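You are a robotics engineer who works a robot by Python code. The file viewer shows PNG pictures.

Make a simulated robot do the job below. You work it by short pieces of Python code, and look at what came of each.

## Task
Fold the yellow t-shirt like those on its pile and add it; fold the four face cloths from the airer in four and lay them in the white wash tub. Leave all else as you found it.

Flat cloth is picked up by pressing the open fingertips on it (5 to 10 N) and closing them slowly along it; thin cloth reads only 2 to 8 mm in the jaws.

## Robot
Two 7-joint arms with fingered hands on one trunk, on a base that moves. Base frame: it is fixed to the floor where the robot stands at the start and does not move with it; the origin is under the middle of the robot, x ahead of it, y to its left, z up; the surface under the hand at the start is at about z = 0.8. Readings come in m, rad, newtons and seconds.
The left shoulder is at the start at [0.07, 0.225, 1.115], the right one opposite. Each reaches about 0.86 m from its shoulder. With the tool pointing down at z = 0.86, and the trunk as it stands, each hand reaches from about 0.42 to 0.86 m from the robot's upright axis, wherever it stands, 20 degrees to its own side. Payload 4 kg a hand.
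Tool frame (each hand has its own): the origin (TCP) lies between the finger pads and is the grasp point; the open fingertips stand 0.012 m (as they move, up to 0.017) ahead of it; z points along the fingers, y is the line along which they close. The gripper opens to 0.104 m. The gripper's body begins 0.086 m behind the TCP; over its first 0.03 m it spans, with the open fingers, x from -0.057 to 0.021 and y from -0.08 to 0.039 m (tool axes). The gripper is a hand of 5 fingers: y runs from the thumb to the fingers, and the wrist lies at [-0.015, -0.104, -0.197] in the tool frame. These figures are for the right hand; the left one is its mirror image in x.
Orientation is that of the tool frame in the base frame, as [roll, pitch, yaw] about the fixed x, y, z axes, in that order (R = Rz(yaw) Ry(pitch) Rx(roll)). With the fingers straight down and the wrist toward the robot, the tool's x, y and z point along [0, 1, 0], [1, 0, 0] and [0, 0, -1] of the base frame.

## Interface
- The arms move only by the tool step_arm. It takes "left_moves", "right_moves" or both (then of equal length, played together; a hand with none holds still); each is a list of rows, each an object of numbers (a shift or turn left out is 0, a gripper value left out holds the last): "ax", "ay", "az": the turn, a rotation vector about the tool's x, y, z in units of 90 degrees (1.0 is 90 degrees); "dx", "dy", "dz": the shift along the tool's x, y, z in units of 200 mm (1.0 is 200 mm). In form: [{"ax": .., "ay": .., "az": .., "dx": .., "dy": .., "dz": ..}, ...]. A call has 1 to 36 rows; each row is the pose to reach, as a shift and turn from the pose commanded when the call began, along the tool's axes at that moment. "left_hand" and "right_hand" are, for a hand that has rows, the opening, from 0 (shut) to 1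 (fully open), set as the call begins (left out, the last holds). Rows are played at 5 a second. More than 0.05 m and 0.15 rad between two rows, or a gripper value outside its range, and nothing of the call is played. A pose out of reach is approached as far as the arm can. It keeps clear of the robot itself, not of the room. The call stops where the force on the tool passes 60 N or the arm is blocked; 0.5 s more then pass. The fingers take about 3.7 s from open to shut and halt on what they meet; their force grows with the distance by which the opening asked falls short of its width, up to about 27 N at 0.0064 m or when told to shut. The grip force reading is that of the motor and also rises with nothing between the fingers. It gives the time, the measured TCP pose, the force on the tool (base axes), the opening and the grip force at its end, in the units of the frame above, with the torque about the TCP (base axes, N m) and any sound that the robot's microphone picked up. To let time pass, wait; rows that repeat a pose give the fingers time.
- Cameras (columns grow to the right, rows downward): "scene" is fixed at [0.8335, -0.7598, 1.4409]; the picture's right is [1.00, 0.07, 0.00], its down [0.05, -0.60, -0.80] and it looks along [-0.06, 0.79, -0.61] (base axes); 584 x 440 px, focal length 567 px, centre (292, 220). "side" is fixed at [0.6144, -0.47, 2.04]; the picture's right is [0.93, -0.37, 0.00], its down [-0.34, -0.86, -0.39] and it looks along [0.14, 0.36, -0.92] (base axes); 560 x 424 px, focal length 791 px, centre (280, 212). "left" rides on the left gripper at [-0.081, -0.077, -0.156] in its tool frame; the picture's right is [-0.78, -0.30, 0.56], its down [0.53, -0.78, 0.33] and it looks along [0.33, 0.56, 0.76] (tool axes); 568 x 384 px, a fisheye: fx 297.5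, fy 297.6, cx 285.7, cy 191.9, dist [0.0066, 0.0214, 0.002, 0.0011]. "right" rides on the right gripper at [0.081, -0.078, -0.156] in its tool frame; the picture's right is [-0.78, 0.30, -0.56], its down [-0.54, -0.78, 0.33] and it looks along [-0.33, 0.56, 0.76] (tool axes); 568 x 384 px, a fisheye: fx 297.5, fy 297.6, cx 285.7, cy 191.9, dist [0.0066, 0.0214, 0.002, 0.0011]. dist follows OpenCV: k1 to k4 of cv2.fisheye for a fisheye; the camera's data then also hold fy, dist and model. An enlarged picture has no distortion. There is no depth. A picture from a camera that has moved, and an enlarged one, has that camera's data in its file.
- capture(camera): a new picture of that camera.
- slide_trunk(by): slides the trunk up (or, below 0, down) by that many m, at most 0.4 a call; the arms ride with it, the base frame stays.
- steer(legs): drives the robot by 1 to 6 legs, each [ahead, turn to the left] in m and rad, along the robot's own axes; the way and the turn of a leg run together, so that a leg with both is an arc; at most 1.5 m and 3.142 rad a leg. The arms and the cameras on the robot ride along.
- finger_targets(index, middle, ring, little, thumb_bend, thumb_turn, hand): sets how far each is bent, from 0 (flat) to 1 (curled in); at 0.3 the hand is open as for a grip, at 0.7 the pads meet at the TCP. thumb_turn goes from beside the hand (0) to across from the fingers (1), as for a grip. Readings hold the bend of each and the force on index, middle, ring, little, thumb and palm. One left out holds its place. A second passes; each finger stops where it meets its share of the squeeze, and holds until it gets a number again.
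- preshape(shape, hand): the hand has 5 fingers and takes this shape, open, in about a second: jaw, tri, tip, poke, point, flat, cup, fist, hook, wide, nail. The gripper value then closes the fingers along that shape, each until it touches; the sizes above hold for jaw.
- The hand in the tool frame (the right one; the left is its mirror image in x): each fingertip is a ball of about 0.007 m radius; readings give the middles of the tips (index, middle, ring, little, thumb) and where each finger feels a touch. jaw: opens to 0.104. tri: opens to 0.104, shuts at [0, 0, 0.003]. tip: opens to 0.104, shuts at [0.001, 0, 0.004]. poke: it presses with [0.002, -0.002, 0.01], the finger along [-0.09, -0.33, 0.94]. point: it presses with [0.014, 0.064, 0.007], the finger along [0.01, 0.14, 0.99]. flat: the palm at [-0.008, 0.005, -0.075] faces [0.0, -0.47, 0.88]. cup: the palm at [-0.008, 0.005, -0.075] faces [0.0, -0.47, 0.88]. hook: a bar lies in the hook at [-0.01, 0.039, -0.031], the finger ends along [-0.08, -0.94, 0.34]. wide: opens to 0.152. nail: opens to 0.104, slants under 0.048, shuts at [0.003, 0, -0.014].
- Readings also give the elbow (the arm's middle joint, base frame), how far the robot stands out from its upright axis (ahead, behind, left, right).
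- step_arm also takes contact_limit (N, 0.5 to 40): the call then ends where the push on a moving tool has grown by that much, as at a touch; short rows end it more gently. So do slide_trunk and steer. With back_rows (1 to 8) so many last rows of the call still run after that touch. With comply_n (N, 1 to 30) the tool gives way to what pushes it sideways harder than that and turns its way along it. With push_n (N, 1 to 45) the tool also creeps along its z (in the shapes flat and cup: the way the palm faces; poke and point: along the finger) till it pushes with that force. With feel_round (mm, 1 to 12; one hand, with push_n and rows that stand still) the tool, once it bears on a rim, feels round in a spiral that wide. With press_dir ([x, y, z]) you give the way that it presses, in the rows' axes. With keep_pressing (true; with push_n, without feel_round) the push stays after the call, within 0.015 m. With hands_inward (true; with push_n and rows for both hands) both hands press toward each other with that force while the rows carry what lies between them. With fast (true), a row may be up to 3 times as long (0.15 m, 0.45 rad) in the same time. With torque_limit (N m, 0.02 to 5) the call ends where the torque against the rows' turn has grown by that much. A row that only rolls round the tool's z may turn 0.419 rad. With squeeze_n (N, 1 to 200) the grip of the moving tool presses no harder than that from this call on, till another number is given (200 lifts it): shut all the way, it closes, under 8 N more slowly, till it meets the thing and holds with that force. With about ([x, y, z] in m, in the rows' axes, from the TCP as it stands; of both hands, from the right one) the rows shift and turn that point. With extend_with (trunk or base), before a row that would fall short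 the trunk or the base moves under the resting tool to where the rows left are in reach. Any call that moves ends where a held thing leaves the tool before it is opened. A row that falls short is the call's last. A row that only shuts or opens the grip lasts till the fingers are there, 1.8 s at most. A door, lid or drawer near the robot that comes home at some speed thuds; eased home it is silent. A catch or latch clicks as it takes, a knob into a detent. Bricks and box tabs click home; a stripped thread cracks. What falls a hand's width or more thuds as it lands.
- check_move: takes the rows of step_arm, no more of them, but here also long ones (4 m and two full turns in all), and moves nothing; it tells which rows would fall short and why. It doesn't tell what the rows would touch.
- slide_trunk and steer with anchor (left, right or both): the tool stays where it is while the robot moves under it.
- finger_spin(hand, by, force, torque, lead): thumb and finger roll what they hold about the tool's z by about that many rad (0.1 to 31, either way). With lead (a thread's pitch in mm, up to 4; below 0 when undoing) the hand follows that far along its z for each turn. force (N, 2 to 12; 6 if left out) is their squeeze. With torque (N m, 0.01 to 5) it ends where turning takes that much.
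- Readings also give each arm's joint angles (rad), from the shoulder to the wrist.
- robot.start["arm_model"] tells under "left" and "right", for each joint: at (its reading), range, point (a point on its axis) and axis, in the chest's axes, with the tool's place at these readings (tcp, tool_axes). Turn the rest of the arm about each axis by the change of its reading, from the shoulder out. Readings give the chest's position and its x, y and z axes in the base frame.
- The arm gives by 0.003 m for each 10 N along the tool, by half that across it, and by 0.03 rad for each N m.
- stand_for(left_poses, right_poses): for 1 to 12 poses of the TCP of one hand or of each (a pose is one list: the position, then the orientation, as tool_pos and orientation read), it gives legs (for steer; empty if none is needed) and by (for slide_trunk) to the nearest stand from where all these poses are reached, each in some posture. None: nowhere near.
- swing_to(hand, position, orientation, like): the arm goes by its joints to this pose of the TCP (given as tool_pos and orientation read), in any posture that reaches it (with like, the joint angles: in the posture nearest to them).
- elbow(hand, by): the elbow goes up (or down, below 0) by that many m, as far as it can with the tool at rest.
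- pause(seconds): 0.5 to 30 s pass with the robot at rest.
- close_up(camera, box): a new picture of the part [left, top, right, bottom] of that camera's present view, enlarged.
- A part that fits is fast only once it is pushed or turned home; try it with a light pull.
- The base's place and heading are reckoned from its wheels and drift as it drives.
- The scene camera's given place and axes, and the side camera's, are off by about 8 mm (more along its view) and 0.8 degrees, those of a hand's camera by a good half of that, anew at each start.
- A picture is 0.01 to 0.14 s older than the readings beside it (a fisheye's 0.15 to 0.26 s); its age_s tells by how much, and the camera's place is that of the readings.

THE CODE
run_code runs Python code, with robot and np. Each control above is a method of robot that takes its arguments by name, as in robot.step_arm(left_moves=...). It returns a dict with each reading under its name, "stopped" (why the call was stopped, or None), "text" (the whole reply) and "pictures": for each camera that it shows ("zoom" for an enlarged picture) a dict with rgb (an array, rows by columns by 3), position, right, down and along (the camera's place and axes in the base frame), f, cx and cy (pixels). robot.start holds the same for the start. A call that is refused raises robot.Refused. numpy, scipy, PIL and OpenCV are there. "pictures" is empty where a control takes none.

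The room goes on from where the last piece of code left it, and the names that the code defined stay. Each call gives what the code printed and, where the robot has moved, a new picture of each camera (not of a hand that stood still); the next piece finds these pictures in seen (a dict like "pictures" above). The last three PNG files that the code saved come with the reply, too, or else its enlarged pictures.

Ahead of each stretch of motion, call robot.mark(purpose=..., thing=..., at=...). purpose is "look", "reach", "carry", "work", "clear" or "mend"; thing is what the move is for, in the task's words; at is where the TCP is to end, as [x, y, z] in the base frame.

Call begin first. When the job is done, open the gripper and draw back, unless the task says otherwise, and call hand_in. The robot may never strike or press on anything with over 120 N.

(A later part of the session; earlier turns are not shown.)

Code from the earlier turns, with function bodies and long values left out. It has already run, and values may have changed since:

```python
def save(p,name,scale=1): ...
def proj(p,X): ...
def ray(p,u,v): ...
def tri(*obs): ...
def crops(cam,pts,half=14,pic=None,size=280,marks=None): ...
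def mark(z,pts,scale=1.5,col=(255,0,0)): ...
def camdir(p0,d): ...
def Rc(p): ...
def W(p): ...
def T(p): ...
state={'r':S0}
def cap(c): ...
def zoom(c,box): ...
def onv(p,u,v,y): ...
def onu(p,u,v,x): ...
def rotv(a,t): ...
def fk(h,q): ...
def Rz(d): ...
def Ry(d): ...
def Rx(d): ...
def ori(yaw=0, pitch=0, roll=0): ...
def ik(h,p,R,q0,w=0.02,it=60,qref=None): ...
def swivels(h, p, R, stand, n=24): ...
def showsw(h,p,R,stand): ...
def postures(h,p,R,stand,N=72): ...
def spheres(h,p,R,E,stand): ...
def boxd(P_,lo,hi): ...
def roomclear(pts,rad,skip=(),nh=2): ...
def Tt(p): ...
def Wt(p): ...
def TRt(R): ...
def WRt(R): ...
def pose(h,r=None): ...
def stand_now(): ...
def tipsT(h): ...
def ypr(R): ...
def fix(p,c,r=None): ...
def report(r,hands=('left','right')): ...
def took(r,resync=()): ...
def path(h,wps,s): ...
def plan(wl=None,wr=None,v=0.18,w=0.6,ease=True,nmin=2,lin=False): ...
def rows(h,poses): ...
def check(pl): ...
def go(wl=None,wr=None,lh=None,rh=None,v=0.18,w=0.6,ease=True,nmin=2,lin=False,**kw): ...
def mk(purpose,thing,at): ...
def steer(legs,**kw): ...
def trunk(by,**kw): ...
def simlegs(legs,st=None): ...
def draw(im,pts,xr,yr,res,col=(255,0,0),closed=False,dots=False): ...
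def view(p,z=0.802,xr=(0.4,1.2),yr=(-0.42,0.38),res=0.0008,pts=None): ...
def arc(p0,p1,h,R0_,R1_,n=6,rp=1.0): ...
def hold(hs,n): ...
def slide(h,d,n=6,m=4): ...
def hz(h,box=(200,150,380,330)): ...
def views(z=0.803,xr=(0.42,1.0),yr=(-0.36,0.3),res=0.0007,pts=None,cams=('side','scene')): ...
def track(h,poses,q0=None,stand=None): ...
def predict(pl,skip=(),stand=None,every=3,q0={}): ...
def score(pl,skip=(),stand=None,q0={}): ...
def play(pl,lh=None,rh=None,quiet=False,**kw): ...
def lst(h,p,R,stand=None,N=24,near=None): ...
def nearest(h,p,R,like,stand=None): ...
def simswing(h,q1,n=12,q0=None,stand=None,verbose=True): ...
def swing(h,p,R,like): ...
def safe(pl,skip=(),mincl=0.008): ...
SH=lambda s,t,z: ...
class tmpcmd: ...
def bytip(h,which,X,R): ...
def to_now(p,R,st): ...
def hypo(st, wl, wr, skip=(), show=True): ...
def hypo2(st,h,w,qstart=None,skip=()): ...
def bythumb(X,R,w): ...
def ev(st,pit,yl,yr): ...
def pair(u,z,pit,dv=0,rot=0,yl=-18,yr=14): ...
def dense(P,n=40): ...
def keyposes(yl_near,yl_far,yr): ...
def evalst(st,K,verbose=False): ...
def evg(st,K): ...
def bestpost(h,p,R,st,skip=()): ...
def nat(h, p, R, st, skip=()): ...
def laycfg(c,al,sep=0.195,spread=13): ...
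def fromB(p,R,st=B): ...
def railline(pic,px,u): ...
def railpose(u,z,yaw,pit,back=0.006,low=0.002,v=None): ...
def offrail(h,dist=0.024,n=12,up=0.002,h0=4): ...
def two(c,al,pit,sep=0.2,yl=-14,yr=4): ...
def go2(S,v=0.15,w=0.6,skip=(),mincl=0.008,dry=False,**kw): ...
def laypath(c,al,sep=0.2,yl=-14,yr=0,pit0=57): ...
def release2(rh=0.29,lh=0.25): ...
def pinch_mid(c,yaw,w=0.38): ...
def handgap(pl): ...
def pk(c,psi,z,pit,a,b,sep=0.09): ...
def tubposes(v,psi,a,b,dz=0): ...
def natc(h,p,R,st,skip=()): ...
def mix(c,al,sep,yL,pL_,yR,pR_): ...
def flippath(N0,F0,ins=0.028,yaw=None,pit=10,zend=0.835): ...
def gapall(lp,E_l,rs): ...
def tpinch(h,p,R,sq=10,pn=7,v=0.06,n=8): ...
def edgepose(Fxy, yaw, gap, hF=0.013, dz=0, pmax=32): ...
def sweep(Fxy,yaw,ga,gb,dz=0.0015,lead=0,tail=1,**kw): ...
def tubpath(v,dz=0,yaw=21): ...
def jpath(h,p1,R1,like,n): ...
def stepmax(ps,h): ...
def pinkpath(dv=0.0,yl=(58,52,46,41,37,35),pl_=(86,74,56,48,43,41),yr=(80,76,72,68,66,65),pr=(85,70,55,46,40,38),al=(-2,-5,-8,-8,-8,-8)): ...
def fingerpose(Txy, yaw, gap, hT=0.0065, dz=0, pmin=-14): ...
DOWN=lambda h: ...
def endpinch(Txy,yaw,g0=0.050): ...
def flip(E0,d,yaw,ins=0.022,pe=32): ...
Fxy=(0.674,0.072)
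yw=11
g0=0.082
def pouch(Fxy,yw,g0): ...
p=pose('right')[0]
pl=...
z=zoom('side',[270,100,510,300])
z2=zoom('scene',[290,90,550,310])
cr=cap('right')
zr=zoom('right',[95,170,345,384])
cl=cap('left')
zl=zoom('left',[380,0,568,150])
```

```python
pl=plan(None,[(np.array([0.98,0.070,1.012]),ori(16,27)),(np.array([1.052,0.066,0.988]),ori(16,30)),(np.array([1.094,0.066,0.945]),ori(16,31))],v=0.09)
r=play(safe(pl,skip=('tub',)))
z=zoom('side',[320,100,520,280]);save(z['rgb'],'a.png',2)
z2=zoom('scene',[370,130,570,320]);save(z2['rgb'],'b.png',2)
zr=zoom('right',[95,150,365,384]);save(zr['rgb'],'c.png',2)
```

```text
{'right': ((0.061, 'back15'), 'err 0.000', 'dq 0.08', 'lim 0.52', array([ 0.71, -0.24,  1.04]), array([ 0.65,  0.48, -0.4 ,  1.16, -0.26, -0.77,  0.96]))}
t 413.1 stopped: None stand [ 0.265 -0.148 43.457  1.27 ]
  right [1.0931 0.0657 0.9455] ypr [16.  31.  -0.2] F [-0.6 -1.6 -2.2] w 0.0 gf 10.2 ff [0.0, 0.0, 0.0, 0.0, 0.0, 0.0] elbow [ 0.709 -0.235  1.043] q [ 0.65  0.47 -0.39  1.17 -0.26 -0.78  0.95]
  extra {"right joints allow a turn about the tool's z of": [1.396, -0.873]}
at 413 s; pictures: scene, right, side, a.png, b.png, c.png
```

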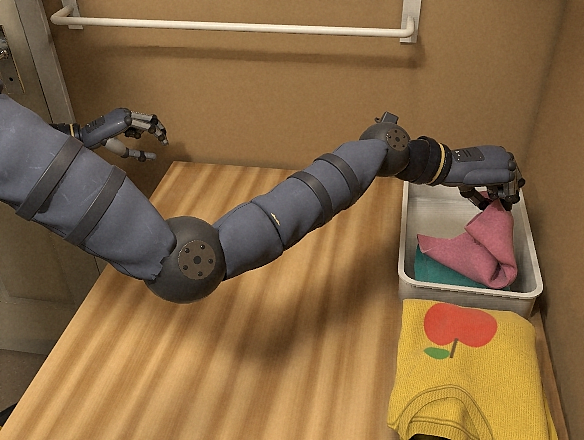

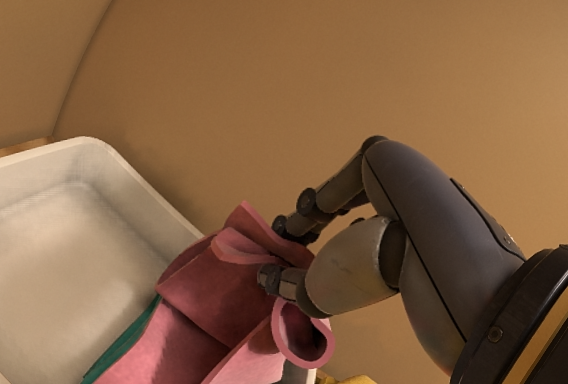

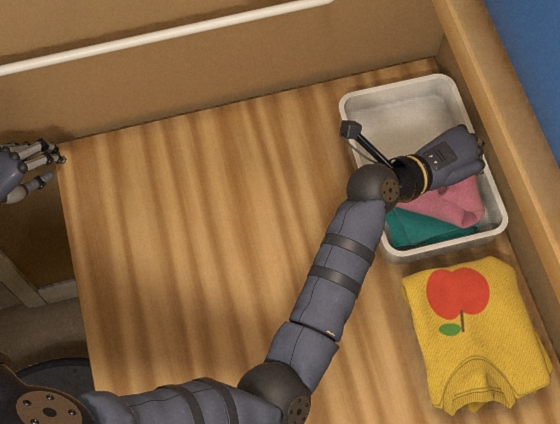

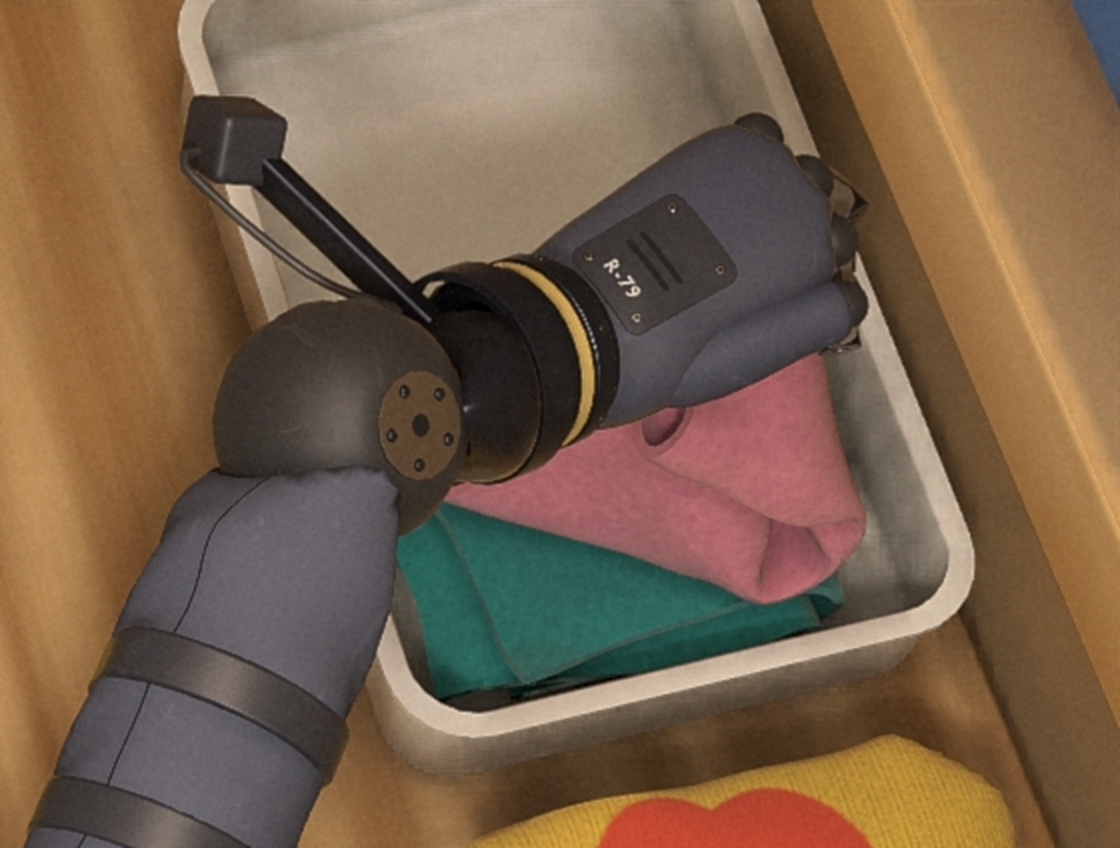

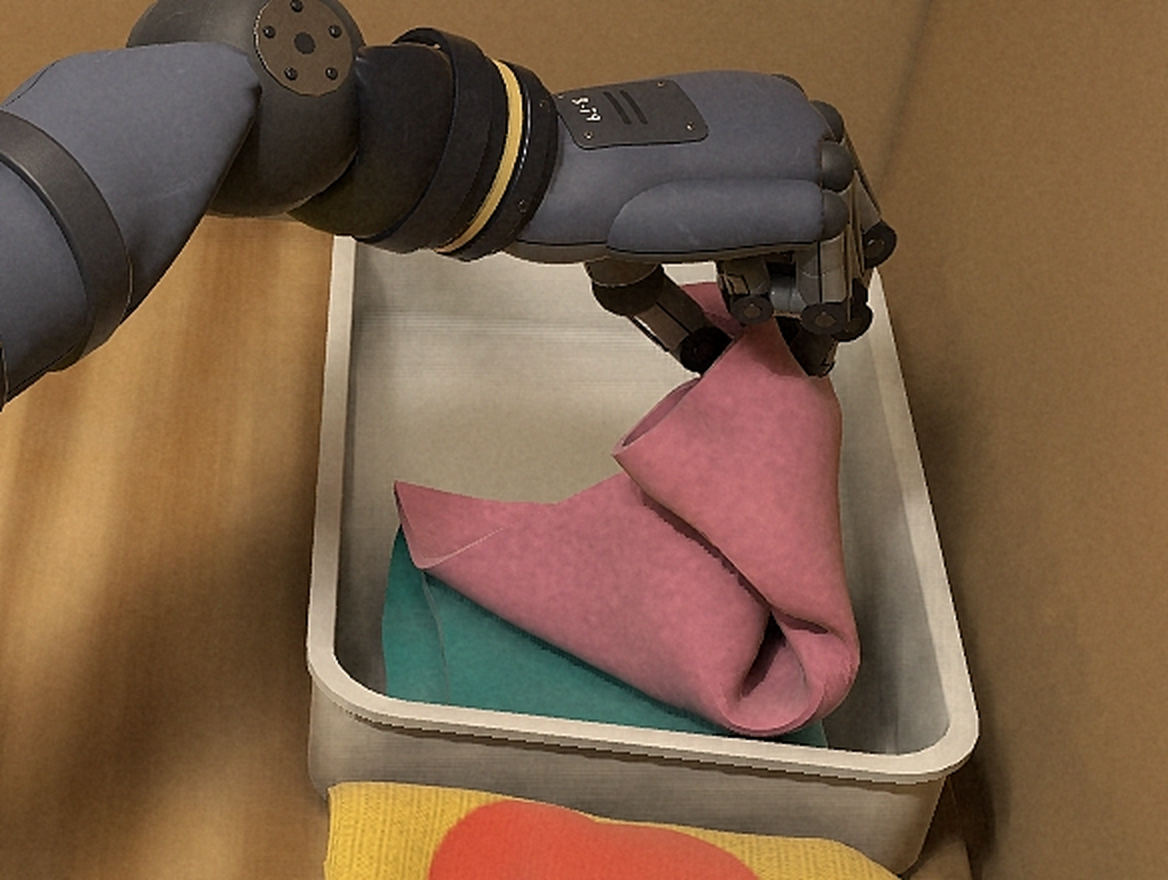

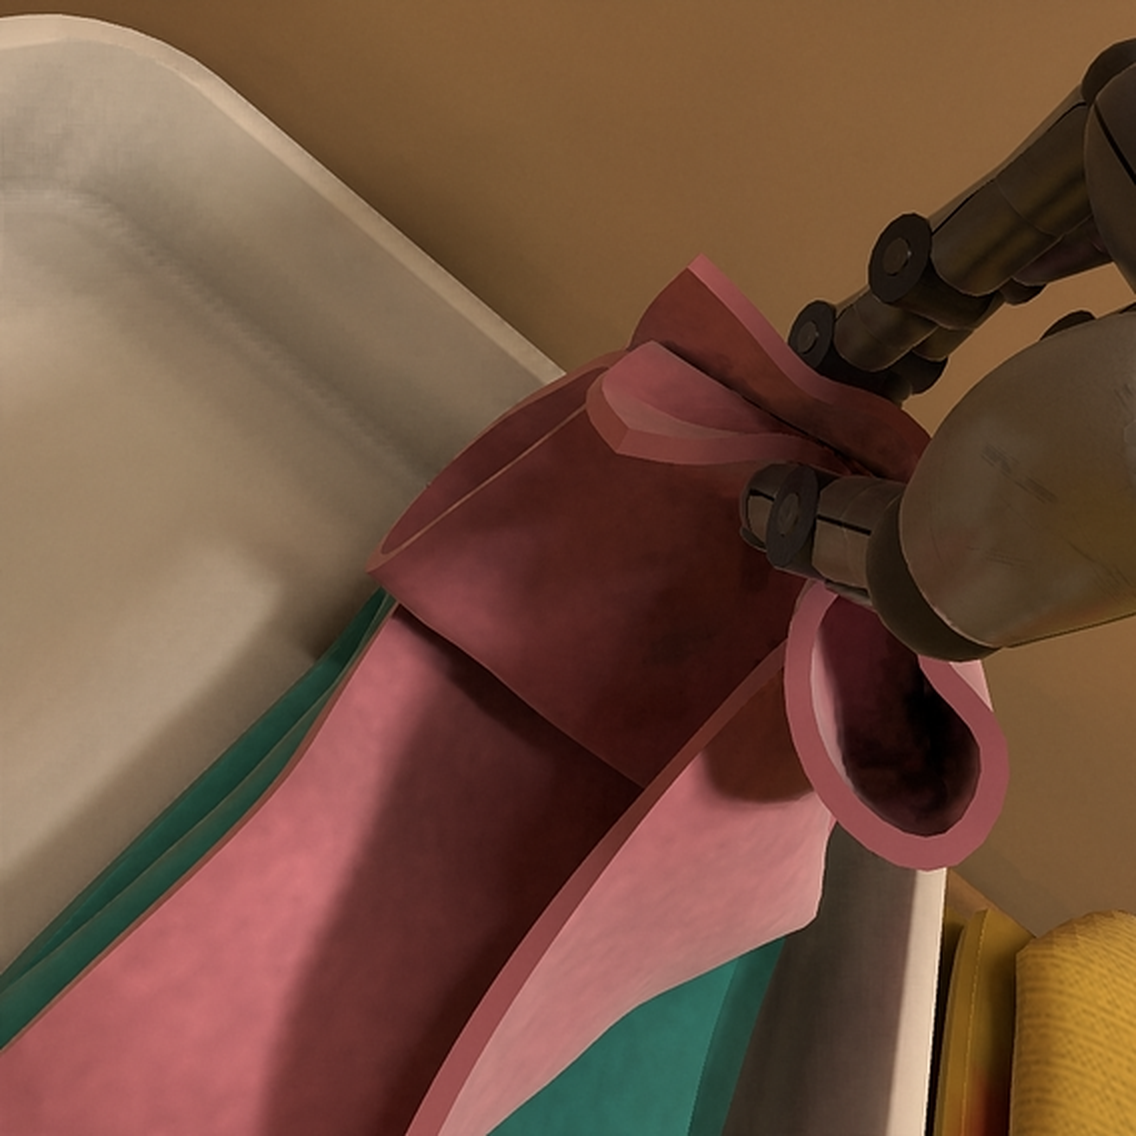

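```python
pl=plan(None,[(np.array([1.076,0.066,0.912]),ori(16,29)),(np.array([1.046,0.066,0.884]),ori(15,25)),(np.array([1.022,0.066,0.866]),ori(14,22))],v=0.08)
r=play(safe(pl,skip=('tub',)))
z=zoom('side',[320,100,520,280]);save(z['rgb'],'a.png',2)
z2=zoom('scene',[370,130,570,320]);save(z2['rgb'],'b.png',2)
zr=zoom('right',[130,130,384,384]);save(zr['rgb'],'c.png',2)
```

```text
{'right': ((0.062, 'back15'), 'err 0.000', 'dq 0.04', 'lim 0.81', array([ 0.68, -0.24,  1.01]), array([ 0.51,  0.41, -0.39,  1.25, -0.27, -0.91,  1.  ]))}
t 415.3 stopped: None stand [ 0.265 -0.148 43.457  1.27 ]
  right [1.0214 0.0655 0.8664] ypr [14. 22.  0.] F [ 0.6  0.5 -3.8] w 0.0 gf 10.3 ff [0.0, 0.0, 0.0, 0.0, 0.1, 0.0] elbow [ 0.677 -0.242  1.013] q [ 0.51  0.42 -0.4   1.26 -0.27 -0.91  1.01]
  extra {"right joints allow a turn about the tool's z of": [1.396, -1.047]}
at 415 s; pictures: scene, right, side, a.png, b.png, c.png
```

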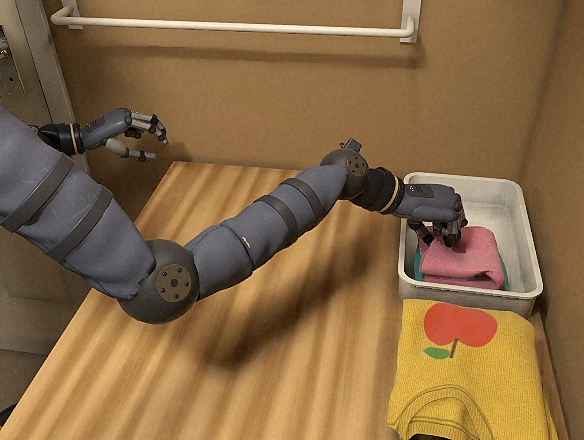

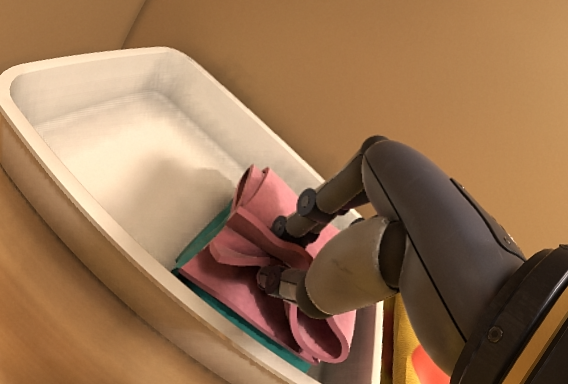

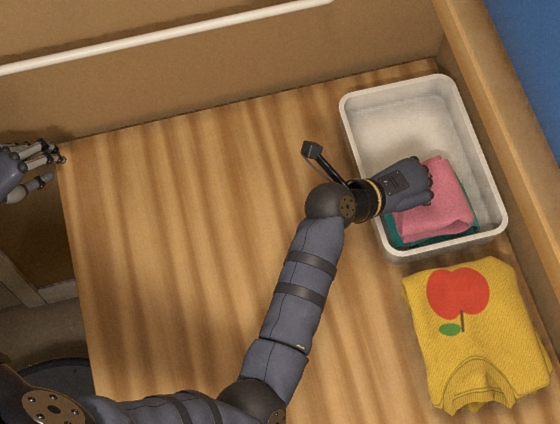

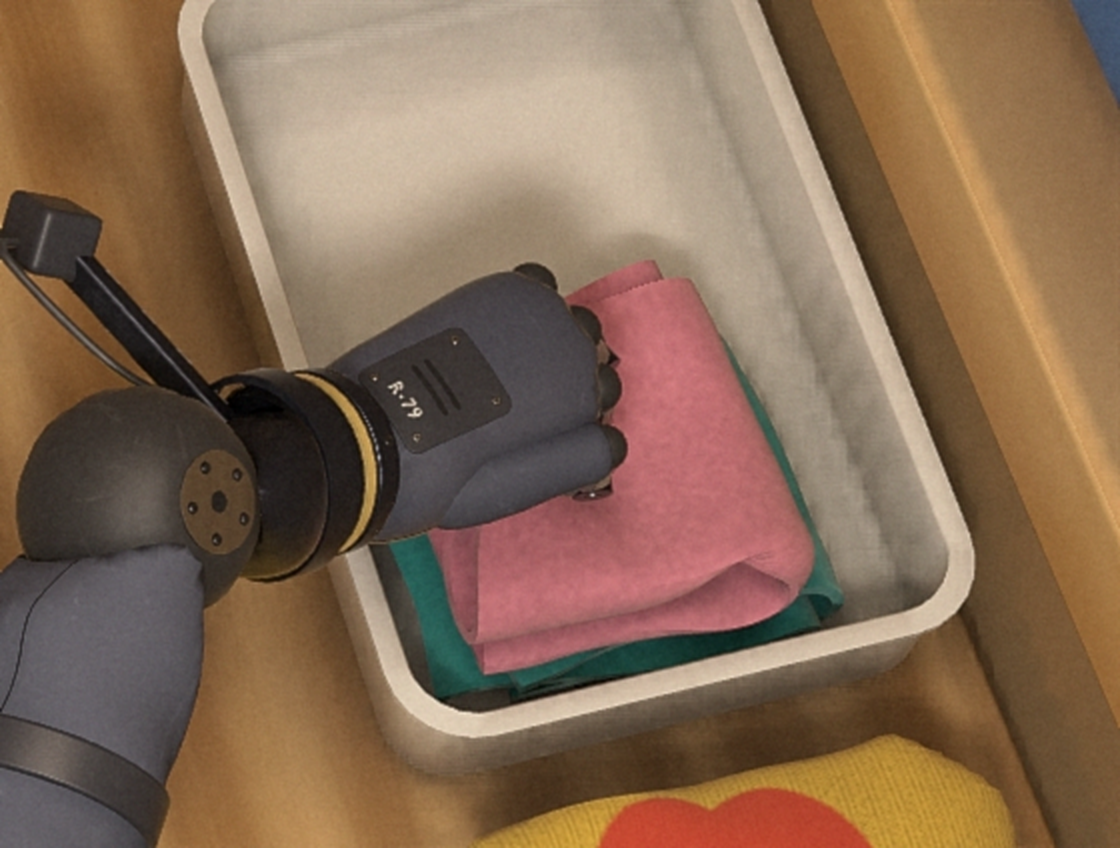

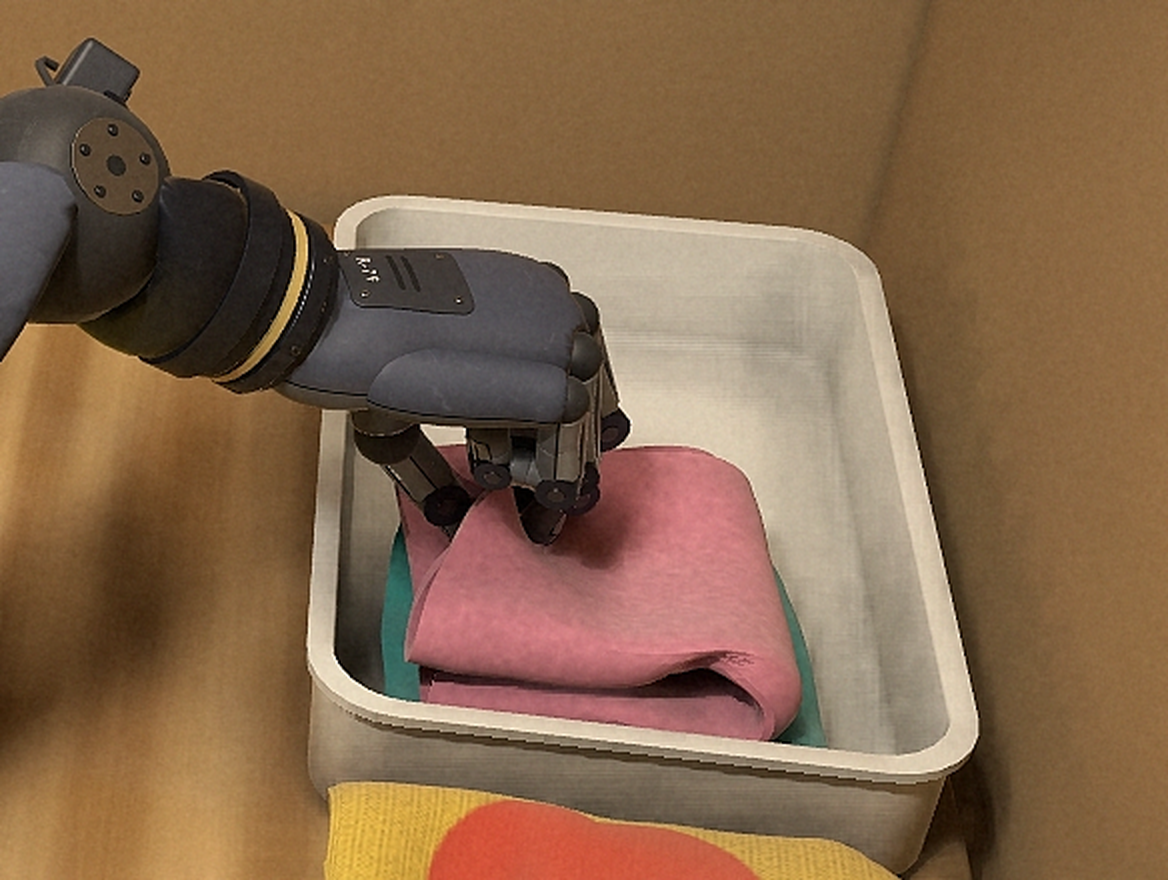

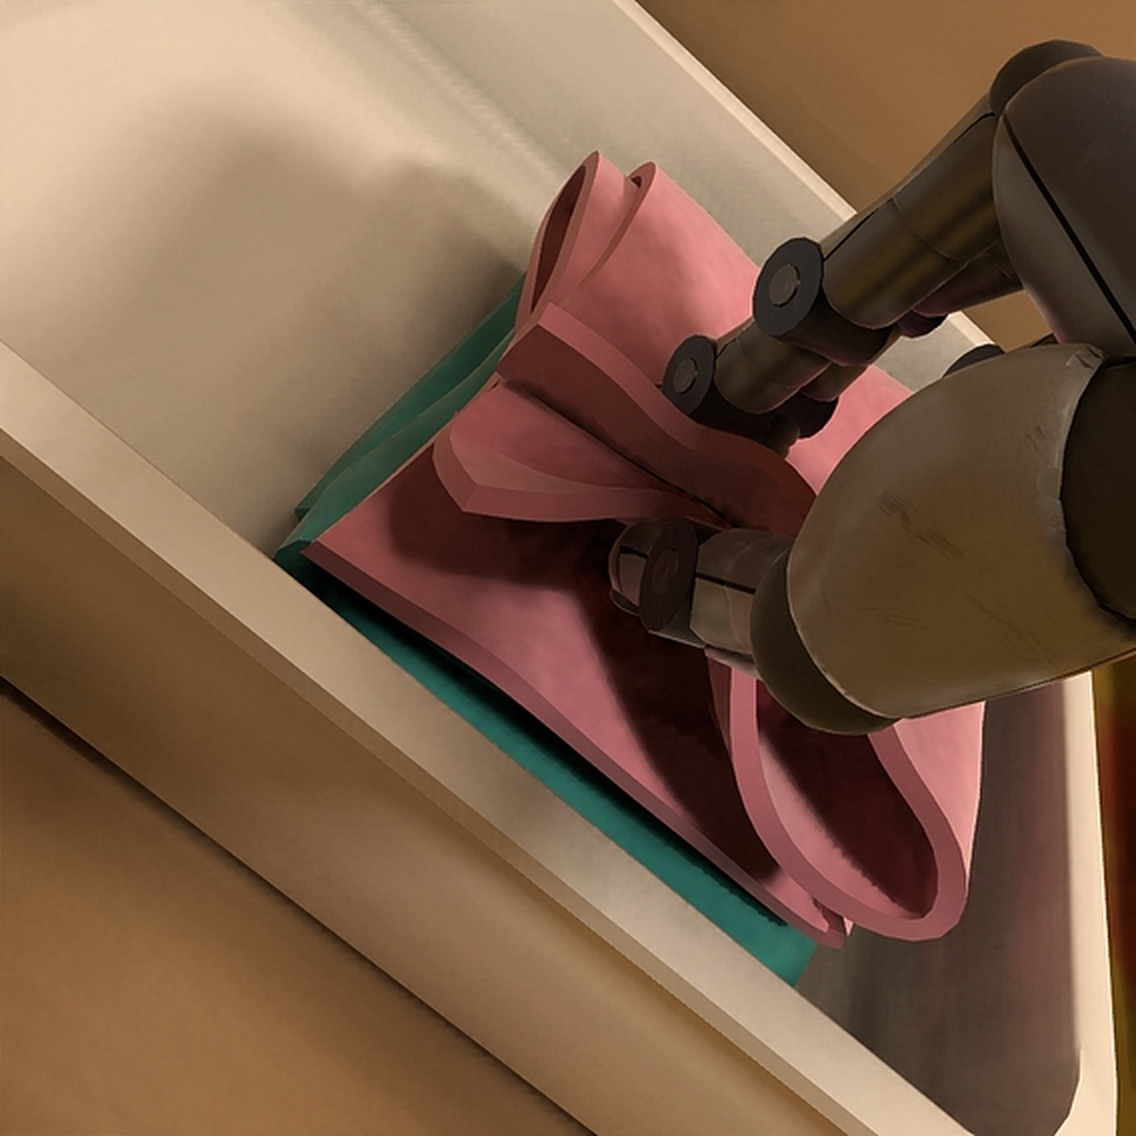

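```python
mk('clear','pink face cloth',(0.985,0.055,0.965))
p,R=pose('right')
r=play({'right':slide('right',np.array([-0.002,0,0.008]),4,0)},rh=0.40,quiet=True)
r=go(None,[(p+[-0.006,0,0.045],ori(15,20)),(p+[-0.04,-0.01,0.10],ori(22,26))],v=0.10)
z=zoom('side',[320,100,520,280]);save(z['rgb'],'a.png',2)
z2=zoom('scene',[370,130,570,320]);save(z2['rgb'],'b.png',2)
zr=zoom('right',[120,160,344,384]);save(zr['rgb'],'c.png',2)
```

```text
t 418.3 stopped: None stand [ 0.265 -0.148 43.457  1.27 ]
  right [0.9813 0.0557 0.9661] ypr [21.8 25.9  0. ] F [-1.7 -0.4 -1. ] w 0.042 gf 0.0 ff [0.0, 0.0, 0.1, 0.1, 0.1, 0.0] elbow [ 0.686 -0.294  1.021] q [ 0.43  0.56 -0.37  1.68 -0.1  -1.08  0.86]
  extra {"right joints allow a turn about the tool's z of": [2.967, -3.84]}
at 418 s; pictures: scene, right, side, a.png, b.png, c.png
```

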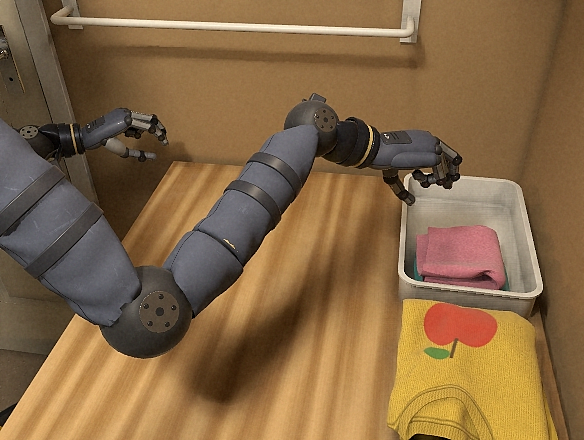

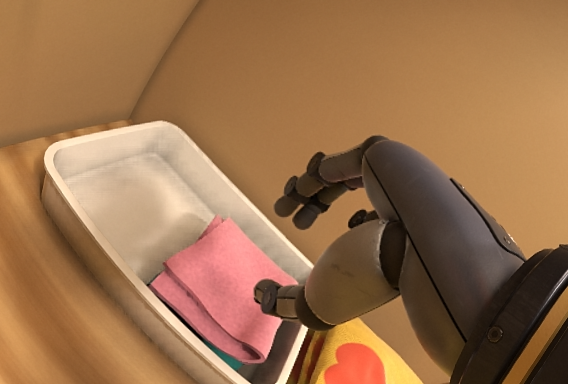

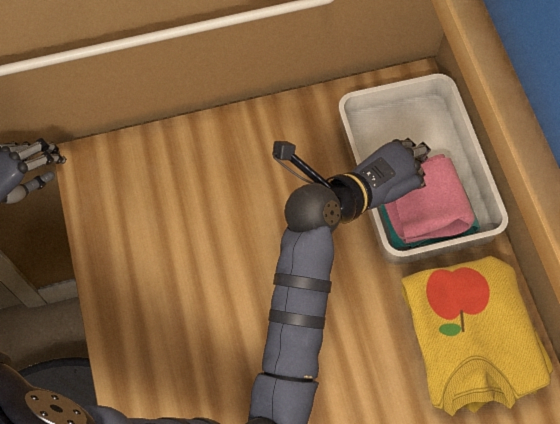

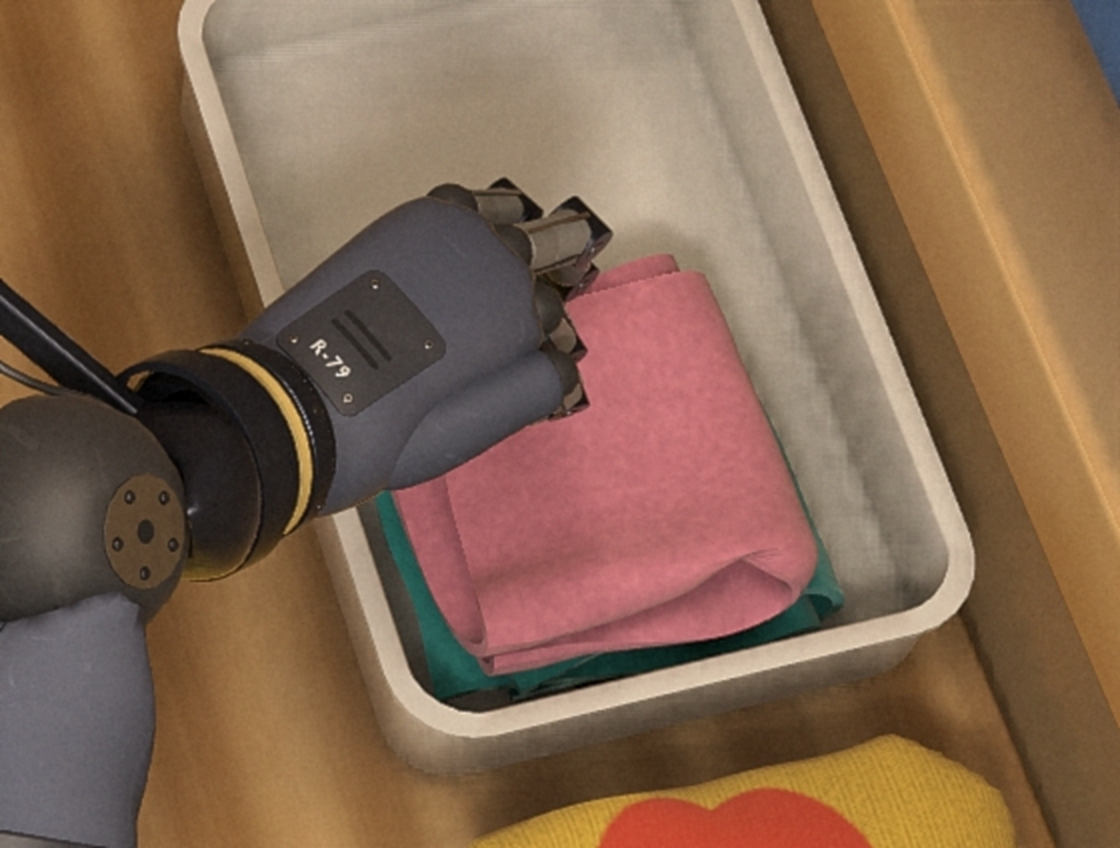

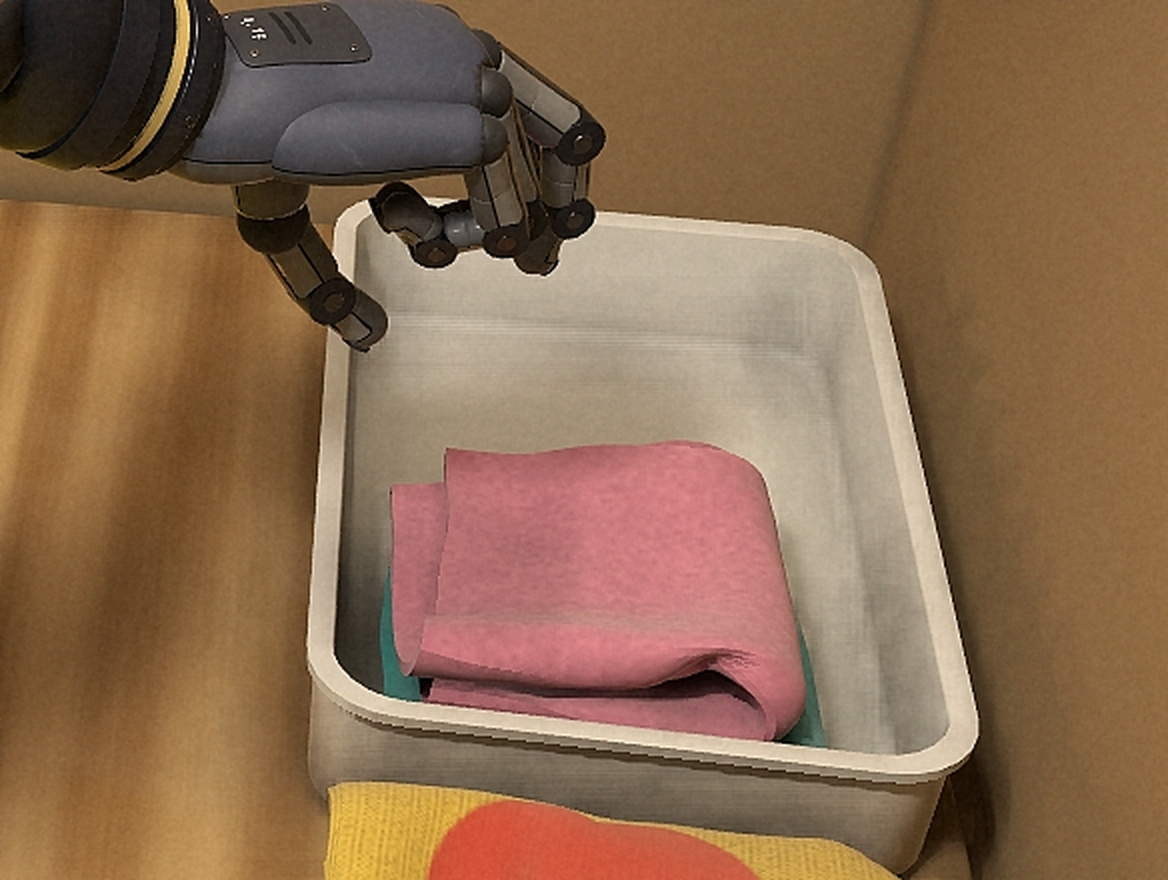

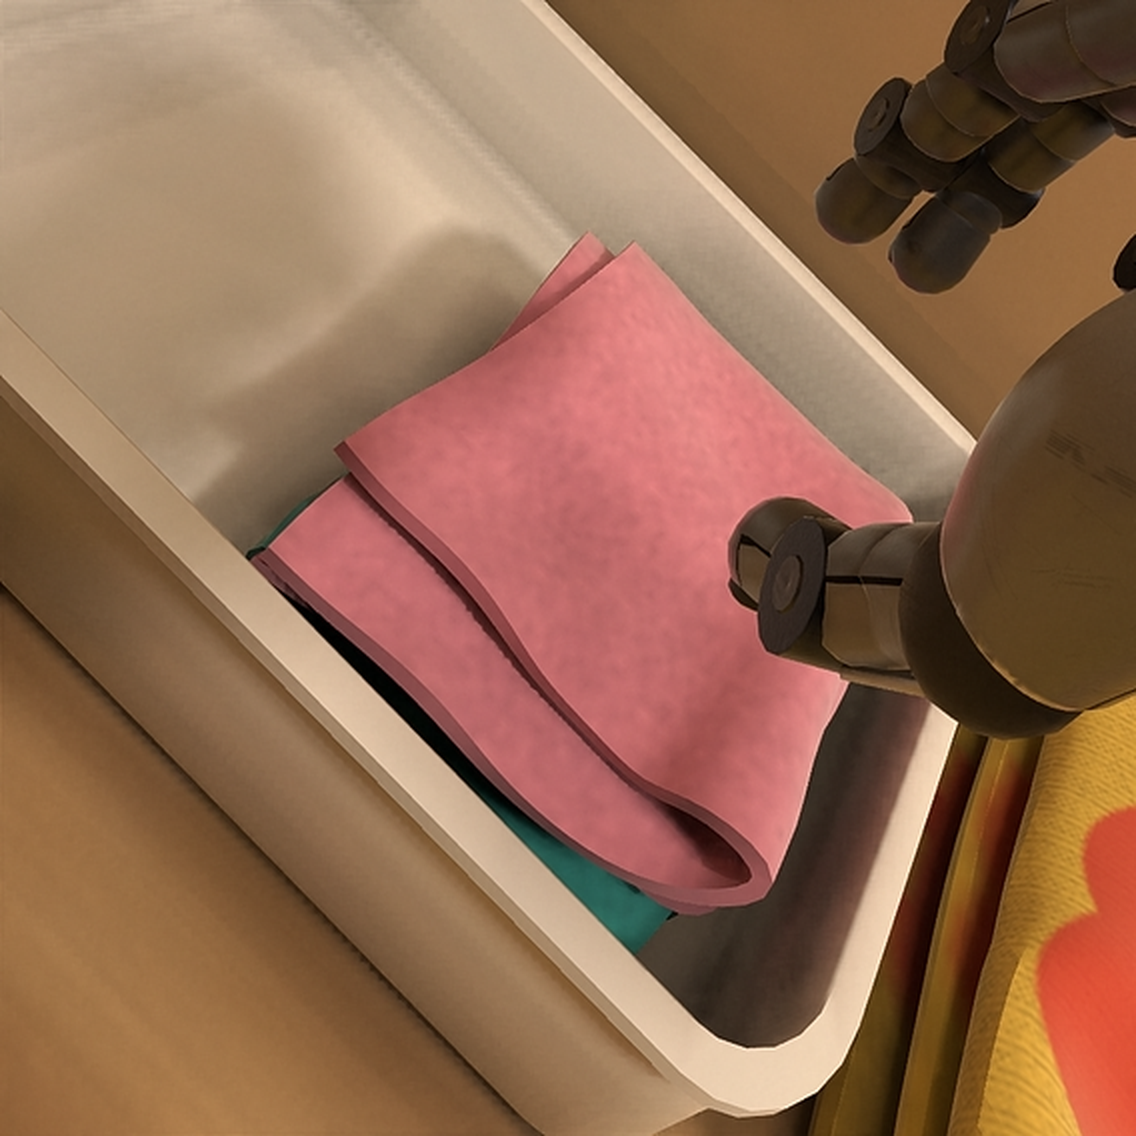

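```python
pics={}
def scan(o,name,dep=0):
    if isinstance(o,dict):
        if 'rgb' in o and 'position' in o: pics[name]=o
        elif dep<3:
            for k,v in list(o.items()): scan(v,name+'.'+str(k),dep+1)
    elif isinstance(o,(list,tuple)) and dep<3 and len(o)<60:
        for i,v in enumerate(o): scan(v,name+'[%d]'%i,dep+1)
for k,v in list(globals().items()):
    if not k.startswith('__') and k!='pics': scan(v,k)
print(len(pics))
for k,p in pics.items():
    try:
        out=[]
        for X in [(0.1,-0.55,0),(-0.1,-0.45,0),(0.3,-0.55,0)]:
            x,y=proj(p,np.array(X,float));o,dd=ray(p,x,y);fw=np.dot(np.array(X)-o,dd)>0
            h_,w_=p['rgb'].shape[:2]
            out.append(bool(fw and 0<=x<w_ and 0<=y<h_))
        if any(out): print(k,out,o.round(2))
    except Exception as e: pass
print({k:v for k,v in state['r'].items() if 'stand' in k or 'out' in k or 'base' in k})
```

```text
96
S0.pictures.right [False, False, True] [ 0.43 -0.26  1.18]
Q.right [False, False, True] [ 0.46 -0.22  1.17]
{"right joints allow a turn about the tool's z of": [2.967, -3.84], 'stands out': [0.7, 0.27, 0.44, 0.47]}
at 418 s; pictures: none, as the robot has not moved
```

```python
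import cv2
for nm,fn in(('S0.pictures.right','a.png'),('Q.right','b.png')):
    p=pics[nm];im=cv2.resize(np.ascontiguousarray(p['rgb']),None,fx=2,fy=2,interpolation=cv2.INTER_CUBIC)
    for u in np.arange(0.0,0.7,0.1):
        for v in np.arange(-0.8,-0.1,0.1):
            x,y=proj(p,np.array([u,v,0.]))*2
            if 0<=x<1136 and 0<=y<768: cv2.circle(im,(int(x),int(y)),3,(0,255,0),-1);cv2.putText(im,'%.1f,%.1f'%(u,v),(int(x)+4,int(y)),0,0.35,(0,255,0),1)
    save(im,fn,1)
```

```text
at 418 s; pictures: a.png, b.png
```

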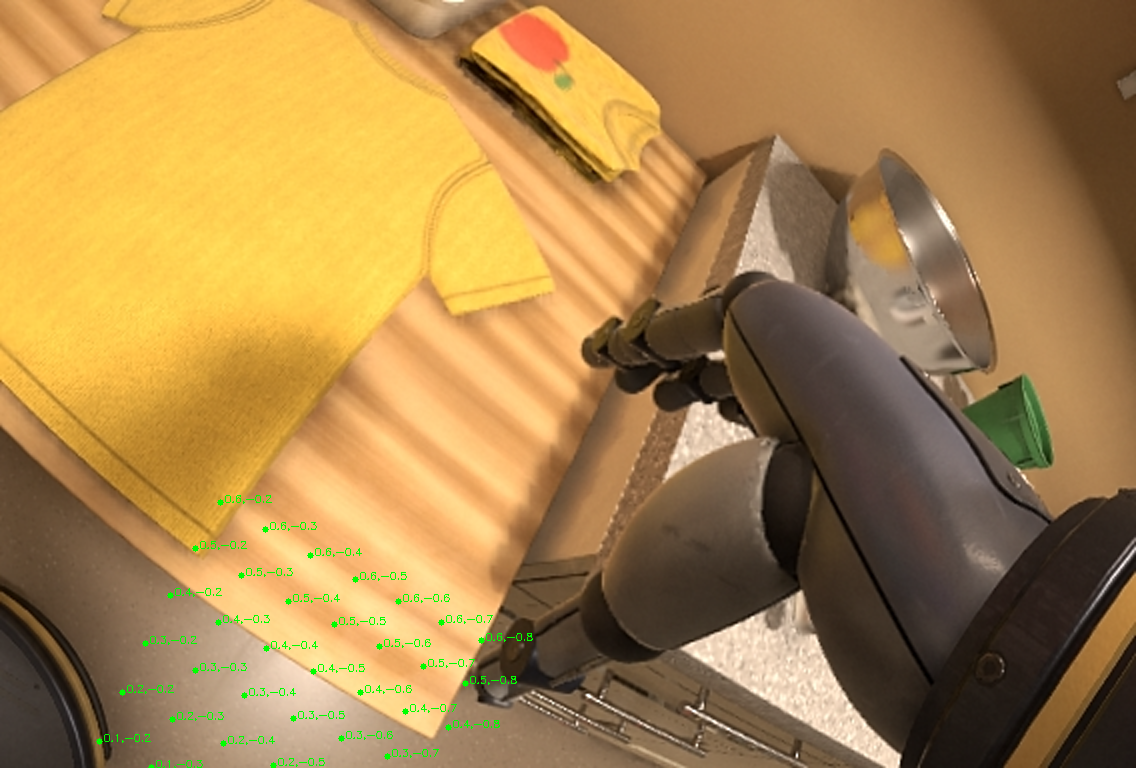

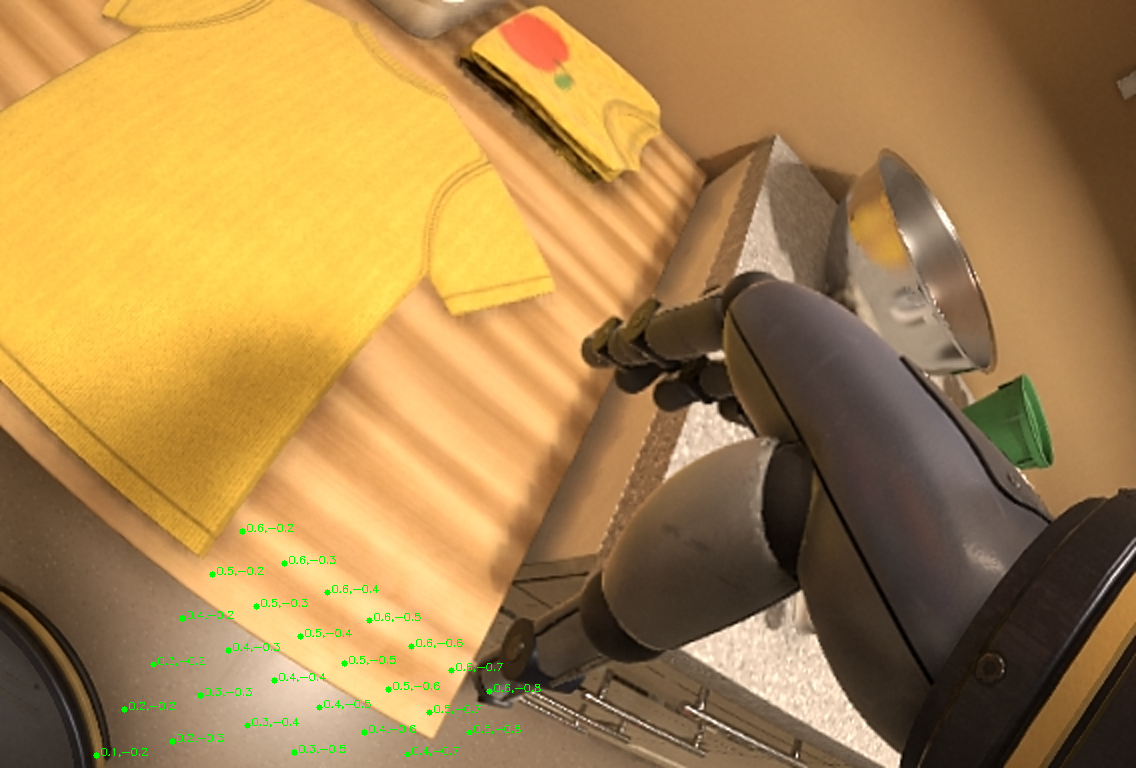

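```python
st0=stand_now();hd=Rz(st0[2])[:2,0]
def stn(s,z,dh=0): return (st0[0]+s*hd[0],st0[1]+s*hd[1],st0[2]+dh,z)
def rng(h,p,R,st):
    q,E,m=postures(h,p,R,st,120);out=[]
    for q2 in (0.0,0.15,0.3):
        k=(np.abs(q[:,1]-q2)<0.04)&(E[:,2]<st[3])&(np.abs(q[:,2])<1.7)
        if not k.any(): out.append(None);continue
        i=np.argmax(np.where(k,m-0.05*np.abs(q[:,4]),-9));out.append((round(float(m[i]),2),roomclear(*spheres(h,p,R,E[i],st),nh=6)[0],round(float(q[i,3]),1)))
    return out
for name,uL,uR,pit,ss,yl,yr in(('orange',0.665,0.858,70,(-0.04,-0.08,-0.12),60,80),('purple',0.368,0.57,62,(-0.16,-0.22,-0.28),62,80)):
    for s in ss:
        for z_ in (1.17,1.27,1.37):
            st=stn(s,z_);gL,RL_=railpose(uL,1.415,yl,pit,v=0.276);gR,RR_=railpose(uR,1.415,yr,pit,v=0.276)
            print(name,s,z_,'L',rng('left',gL,RL_,st),'R',rng('right',gR,RR_,st))
```

```text
orange -0.04 1.17 L [(0.38, -0.014, 1.7), None, None] R [(0.43, 0.167, 1.1), (0.59, 0.167, 1.1), (0.74, 0.167, 1.1)]
orange -0.04 1.27 L [(0.41, -0.004, 1.8), (0.3, -0.008, 1.8), None] R [(0.42, 0.167, 1.3), (0.57, 0.167, 1.3), (0.72, 0.167, 1.3)]
orange -0.04 1.37 L [(0.44, 0.021, 1.9), (0.42, 0.006, 1.9), (0.16, -0.055, 1.9)] R [(0.42, 0.167, 1.4), (0.58, 0.167, 1.4), (0.73, 0.167, 1.4)]
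orange -0.08 1.17 L [(0.38, 0.008, 1.5), None, None] R [None, None, None]
orange -0.08 1.27 L [(0.44, 0.019, 1.7), (0.42, 0.002, 1.7), None] R [(0.42, 0.167, 1.1), (0.58, 0.167, 1.1), (0.72, 0.167, 1.1)]
orange -0.08 1.37 L [(0.44, 0.044, 1.7), (0.49, 0.003, 1.7), None] R [(0.42, 0.167, 1.1), (0.58, 0.167, 1.1), (0.74, 0.167, 1.1)]
orange -0.12 1.17 L [None, None, None] R [None, None, None]
orange -0.12 1.27 L [(0.42, 0.045, 1.5), (0.52, 0.006, 1.5), None] R [(0.43, 0.167, 0.8), (0.59, 0.167, 0.8), (0.72, 0.167, 0.8)]
orange -0.12 1.37 L [(0.42, 0.059, 1.6), (0.54, -0.004, 1.6), None] R [(0.42, 0.167, 0.9), (0.59, 0.167, 0.9), (0.73, 0.167, 0.9)]
purple -0.16 1.17 L [(0.21, 0.047, 2.1), (0.15, 0.015, 2.1), (0.12, 0.021, 2.1)] R [(0.38, 0.169, 1.4), None, None]
purple -0.16 1.27 L [(0.15, 0.061, 2.4), (0.15, 0.036, 2.4), (0.15, 0.023, 2.4)] R [(0.44, 0.169, 1.6), (0.57, 0.169, 1.6), (0.68, 0.169, 1.6)]
purple -0.16 1.37 L [(0.02, 0.119, 2.5), (0.02, 0.085, 2.5), (0.02, 0.054, 2.5)] R [(0.42, 0.169, 1.6), (0.59, 0.169, 1.6), (0.74, 0.169, 1.6)]
purple -0.22 1.17 L [(0.39, 0.08, 2.0), (0.34, 0.052, 2.0), (0.31, 0.038, 2.0)] R [None, None, None]
purple -0.22 1.27 L [(0.33, 0.106, 2.2), (0.33, 0.068, 2.2), (0.33, 0.051, 2.2)] R [(0.42, 0.169, 1.3), (0.59, 0.169, 1.3), None]
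purple -0.22 1.37 L [(0.22, 0.14, 2.3), (0.22, 0.12, 2.3), (0.22, 0.089, 2.3)] R [(0.44, 0.169, 1.4), (0.58, 0.169, 1.4), (0.71, 0.169, 1.4)]
purple -0.28 1.17 L [(0.43, 0.115, 1.8), (0.53, 0.093, 1.8), (0.49, 0.073, 1.8)] R [None, None, None]
purple -0.28 1.27 L [(0.4, 0.14, 2.0), (0.54, 0.108, 2.0), (0.54, 0.086, 2.0)] R [(0.41, 0.169, 0.9), None, None]
purple -0.28 1.37 L [(0.42, 0.14, 2.1), (0.44, 0.14, 2.1), (0.44, 0.126, 2.1)] R [(0.42, 0.169, 1.0), (0.58, 0.169, 1.0), None]
at 418 s; pictures: none, as the robot has not moved
```

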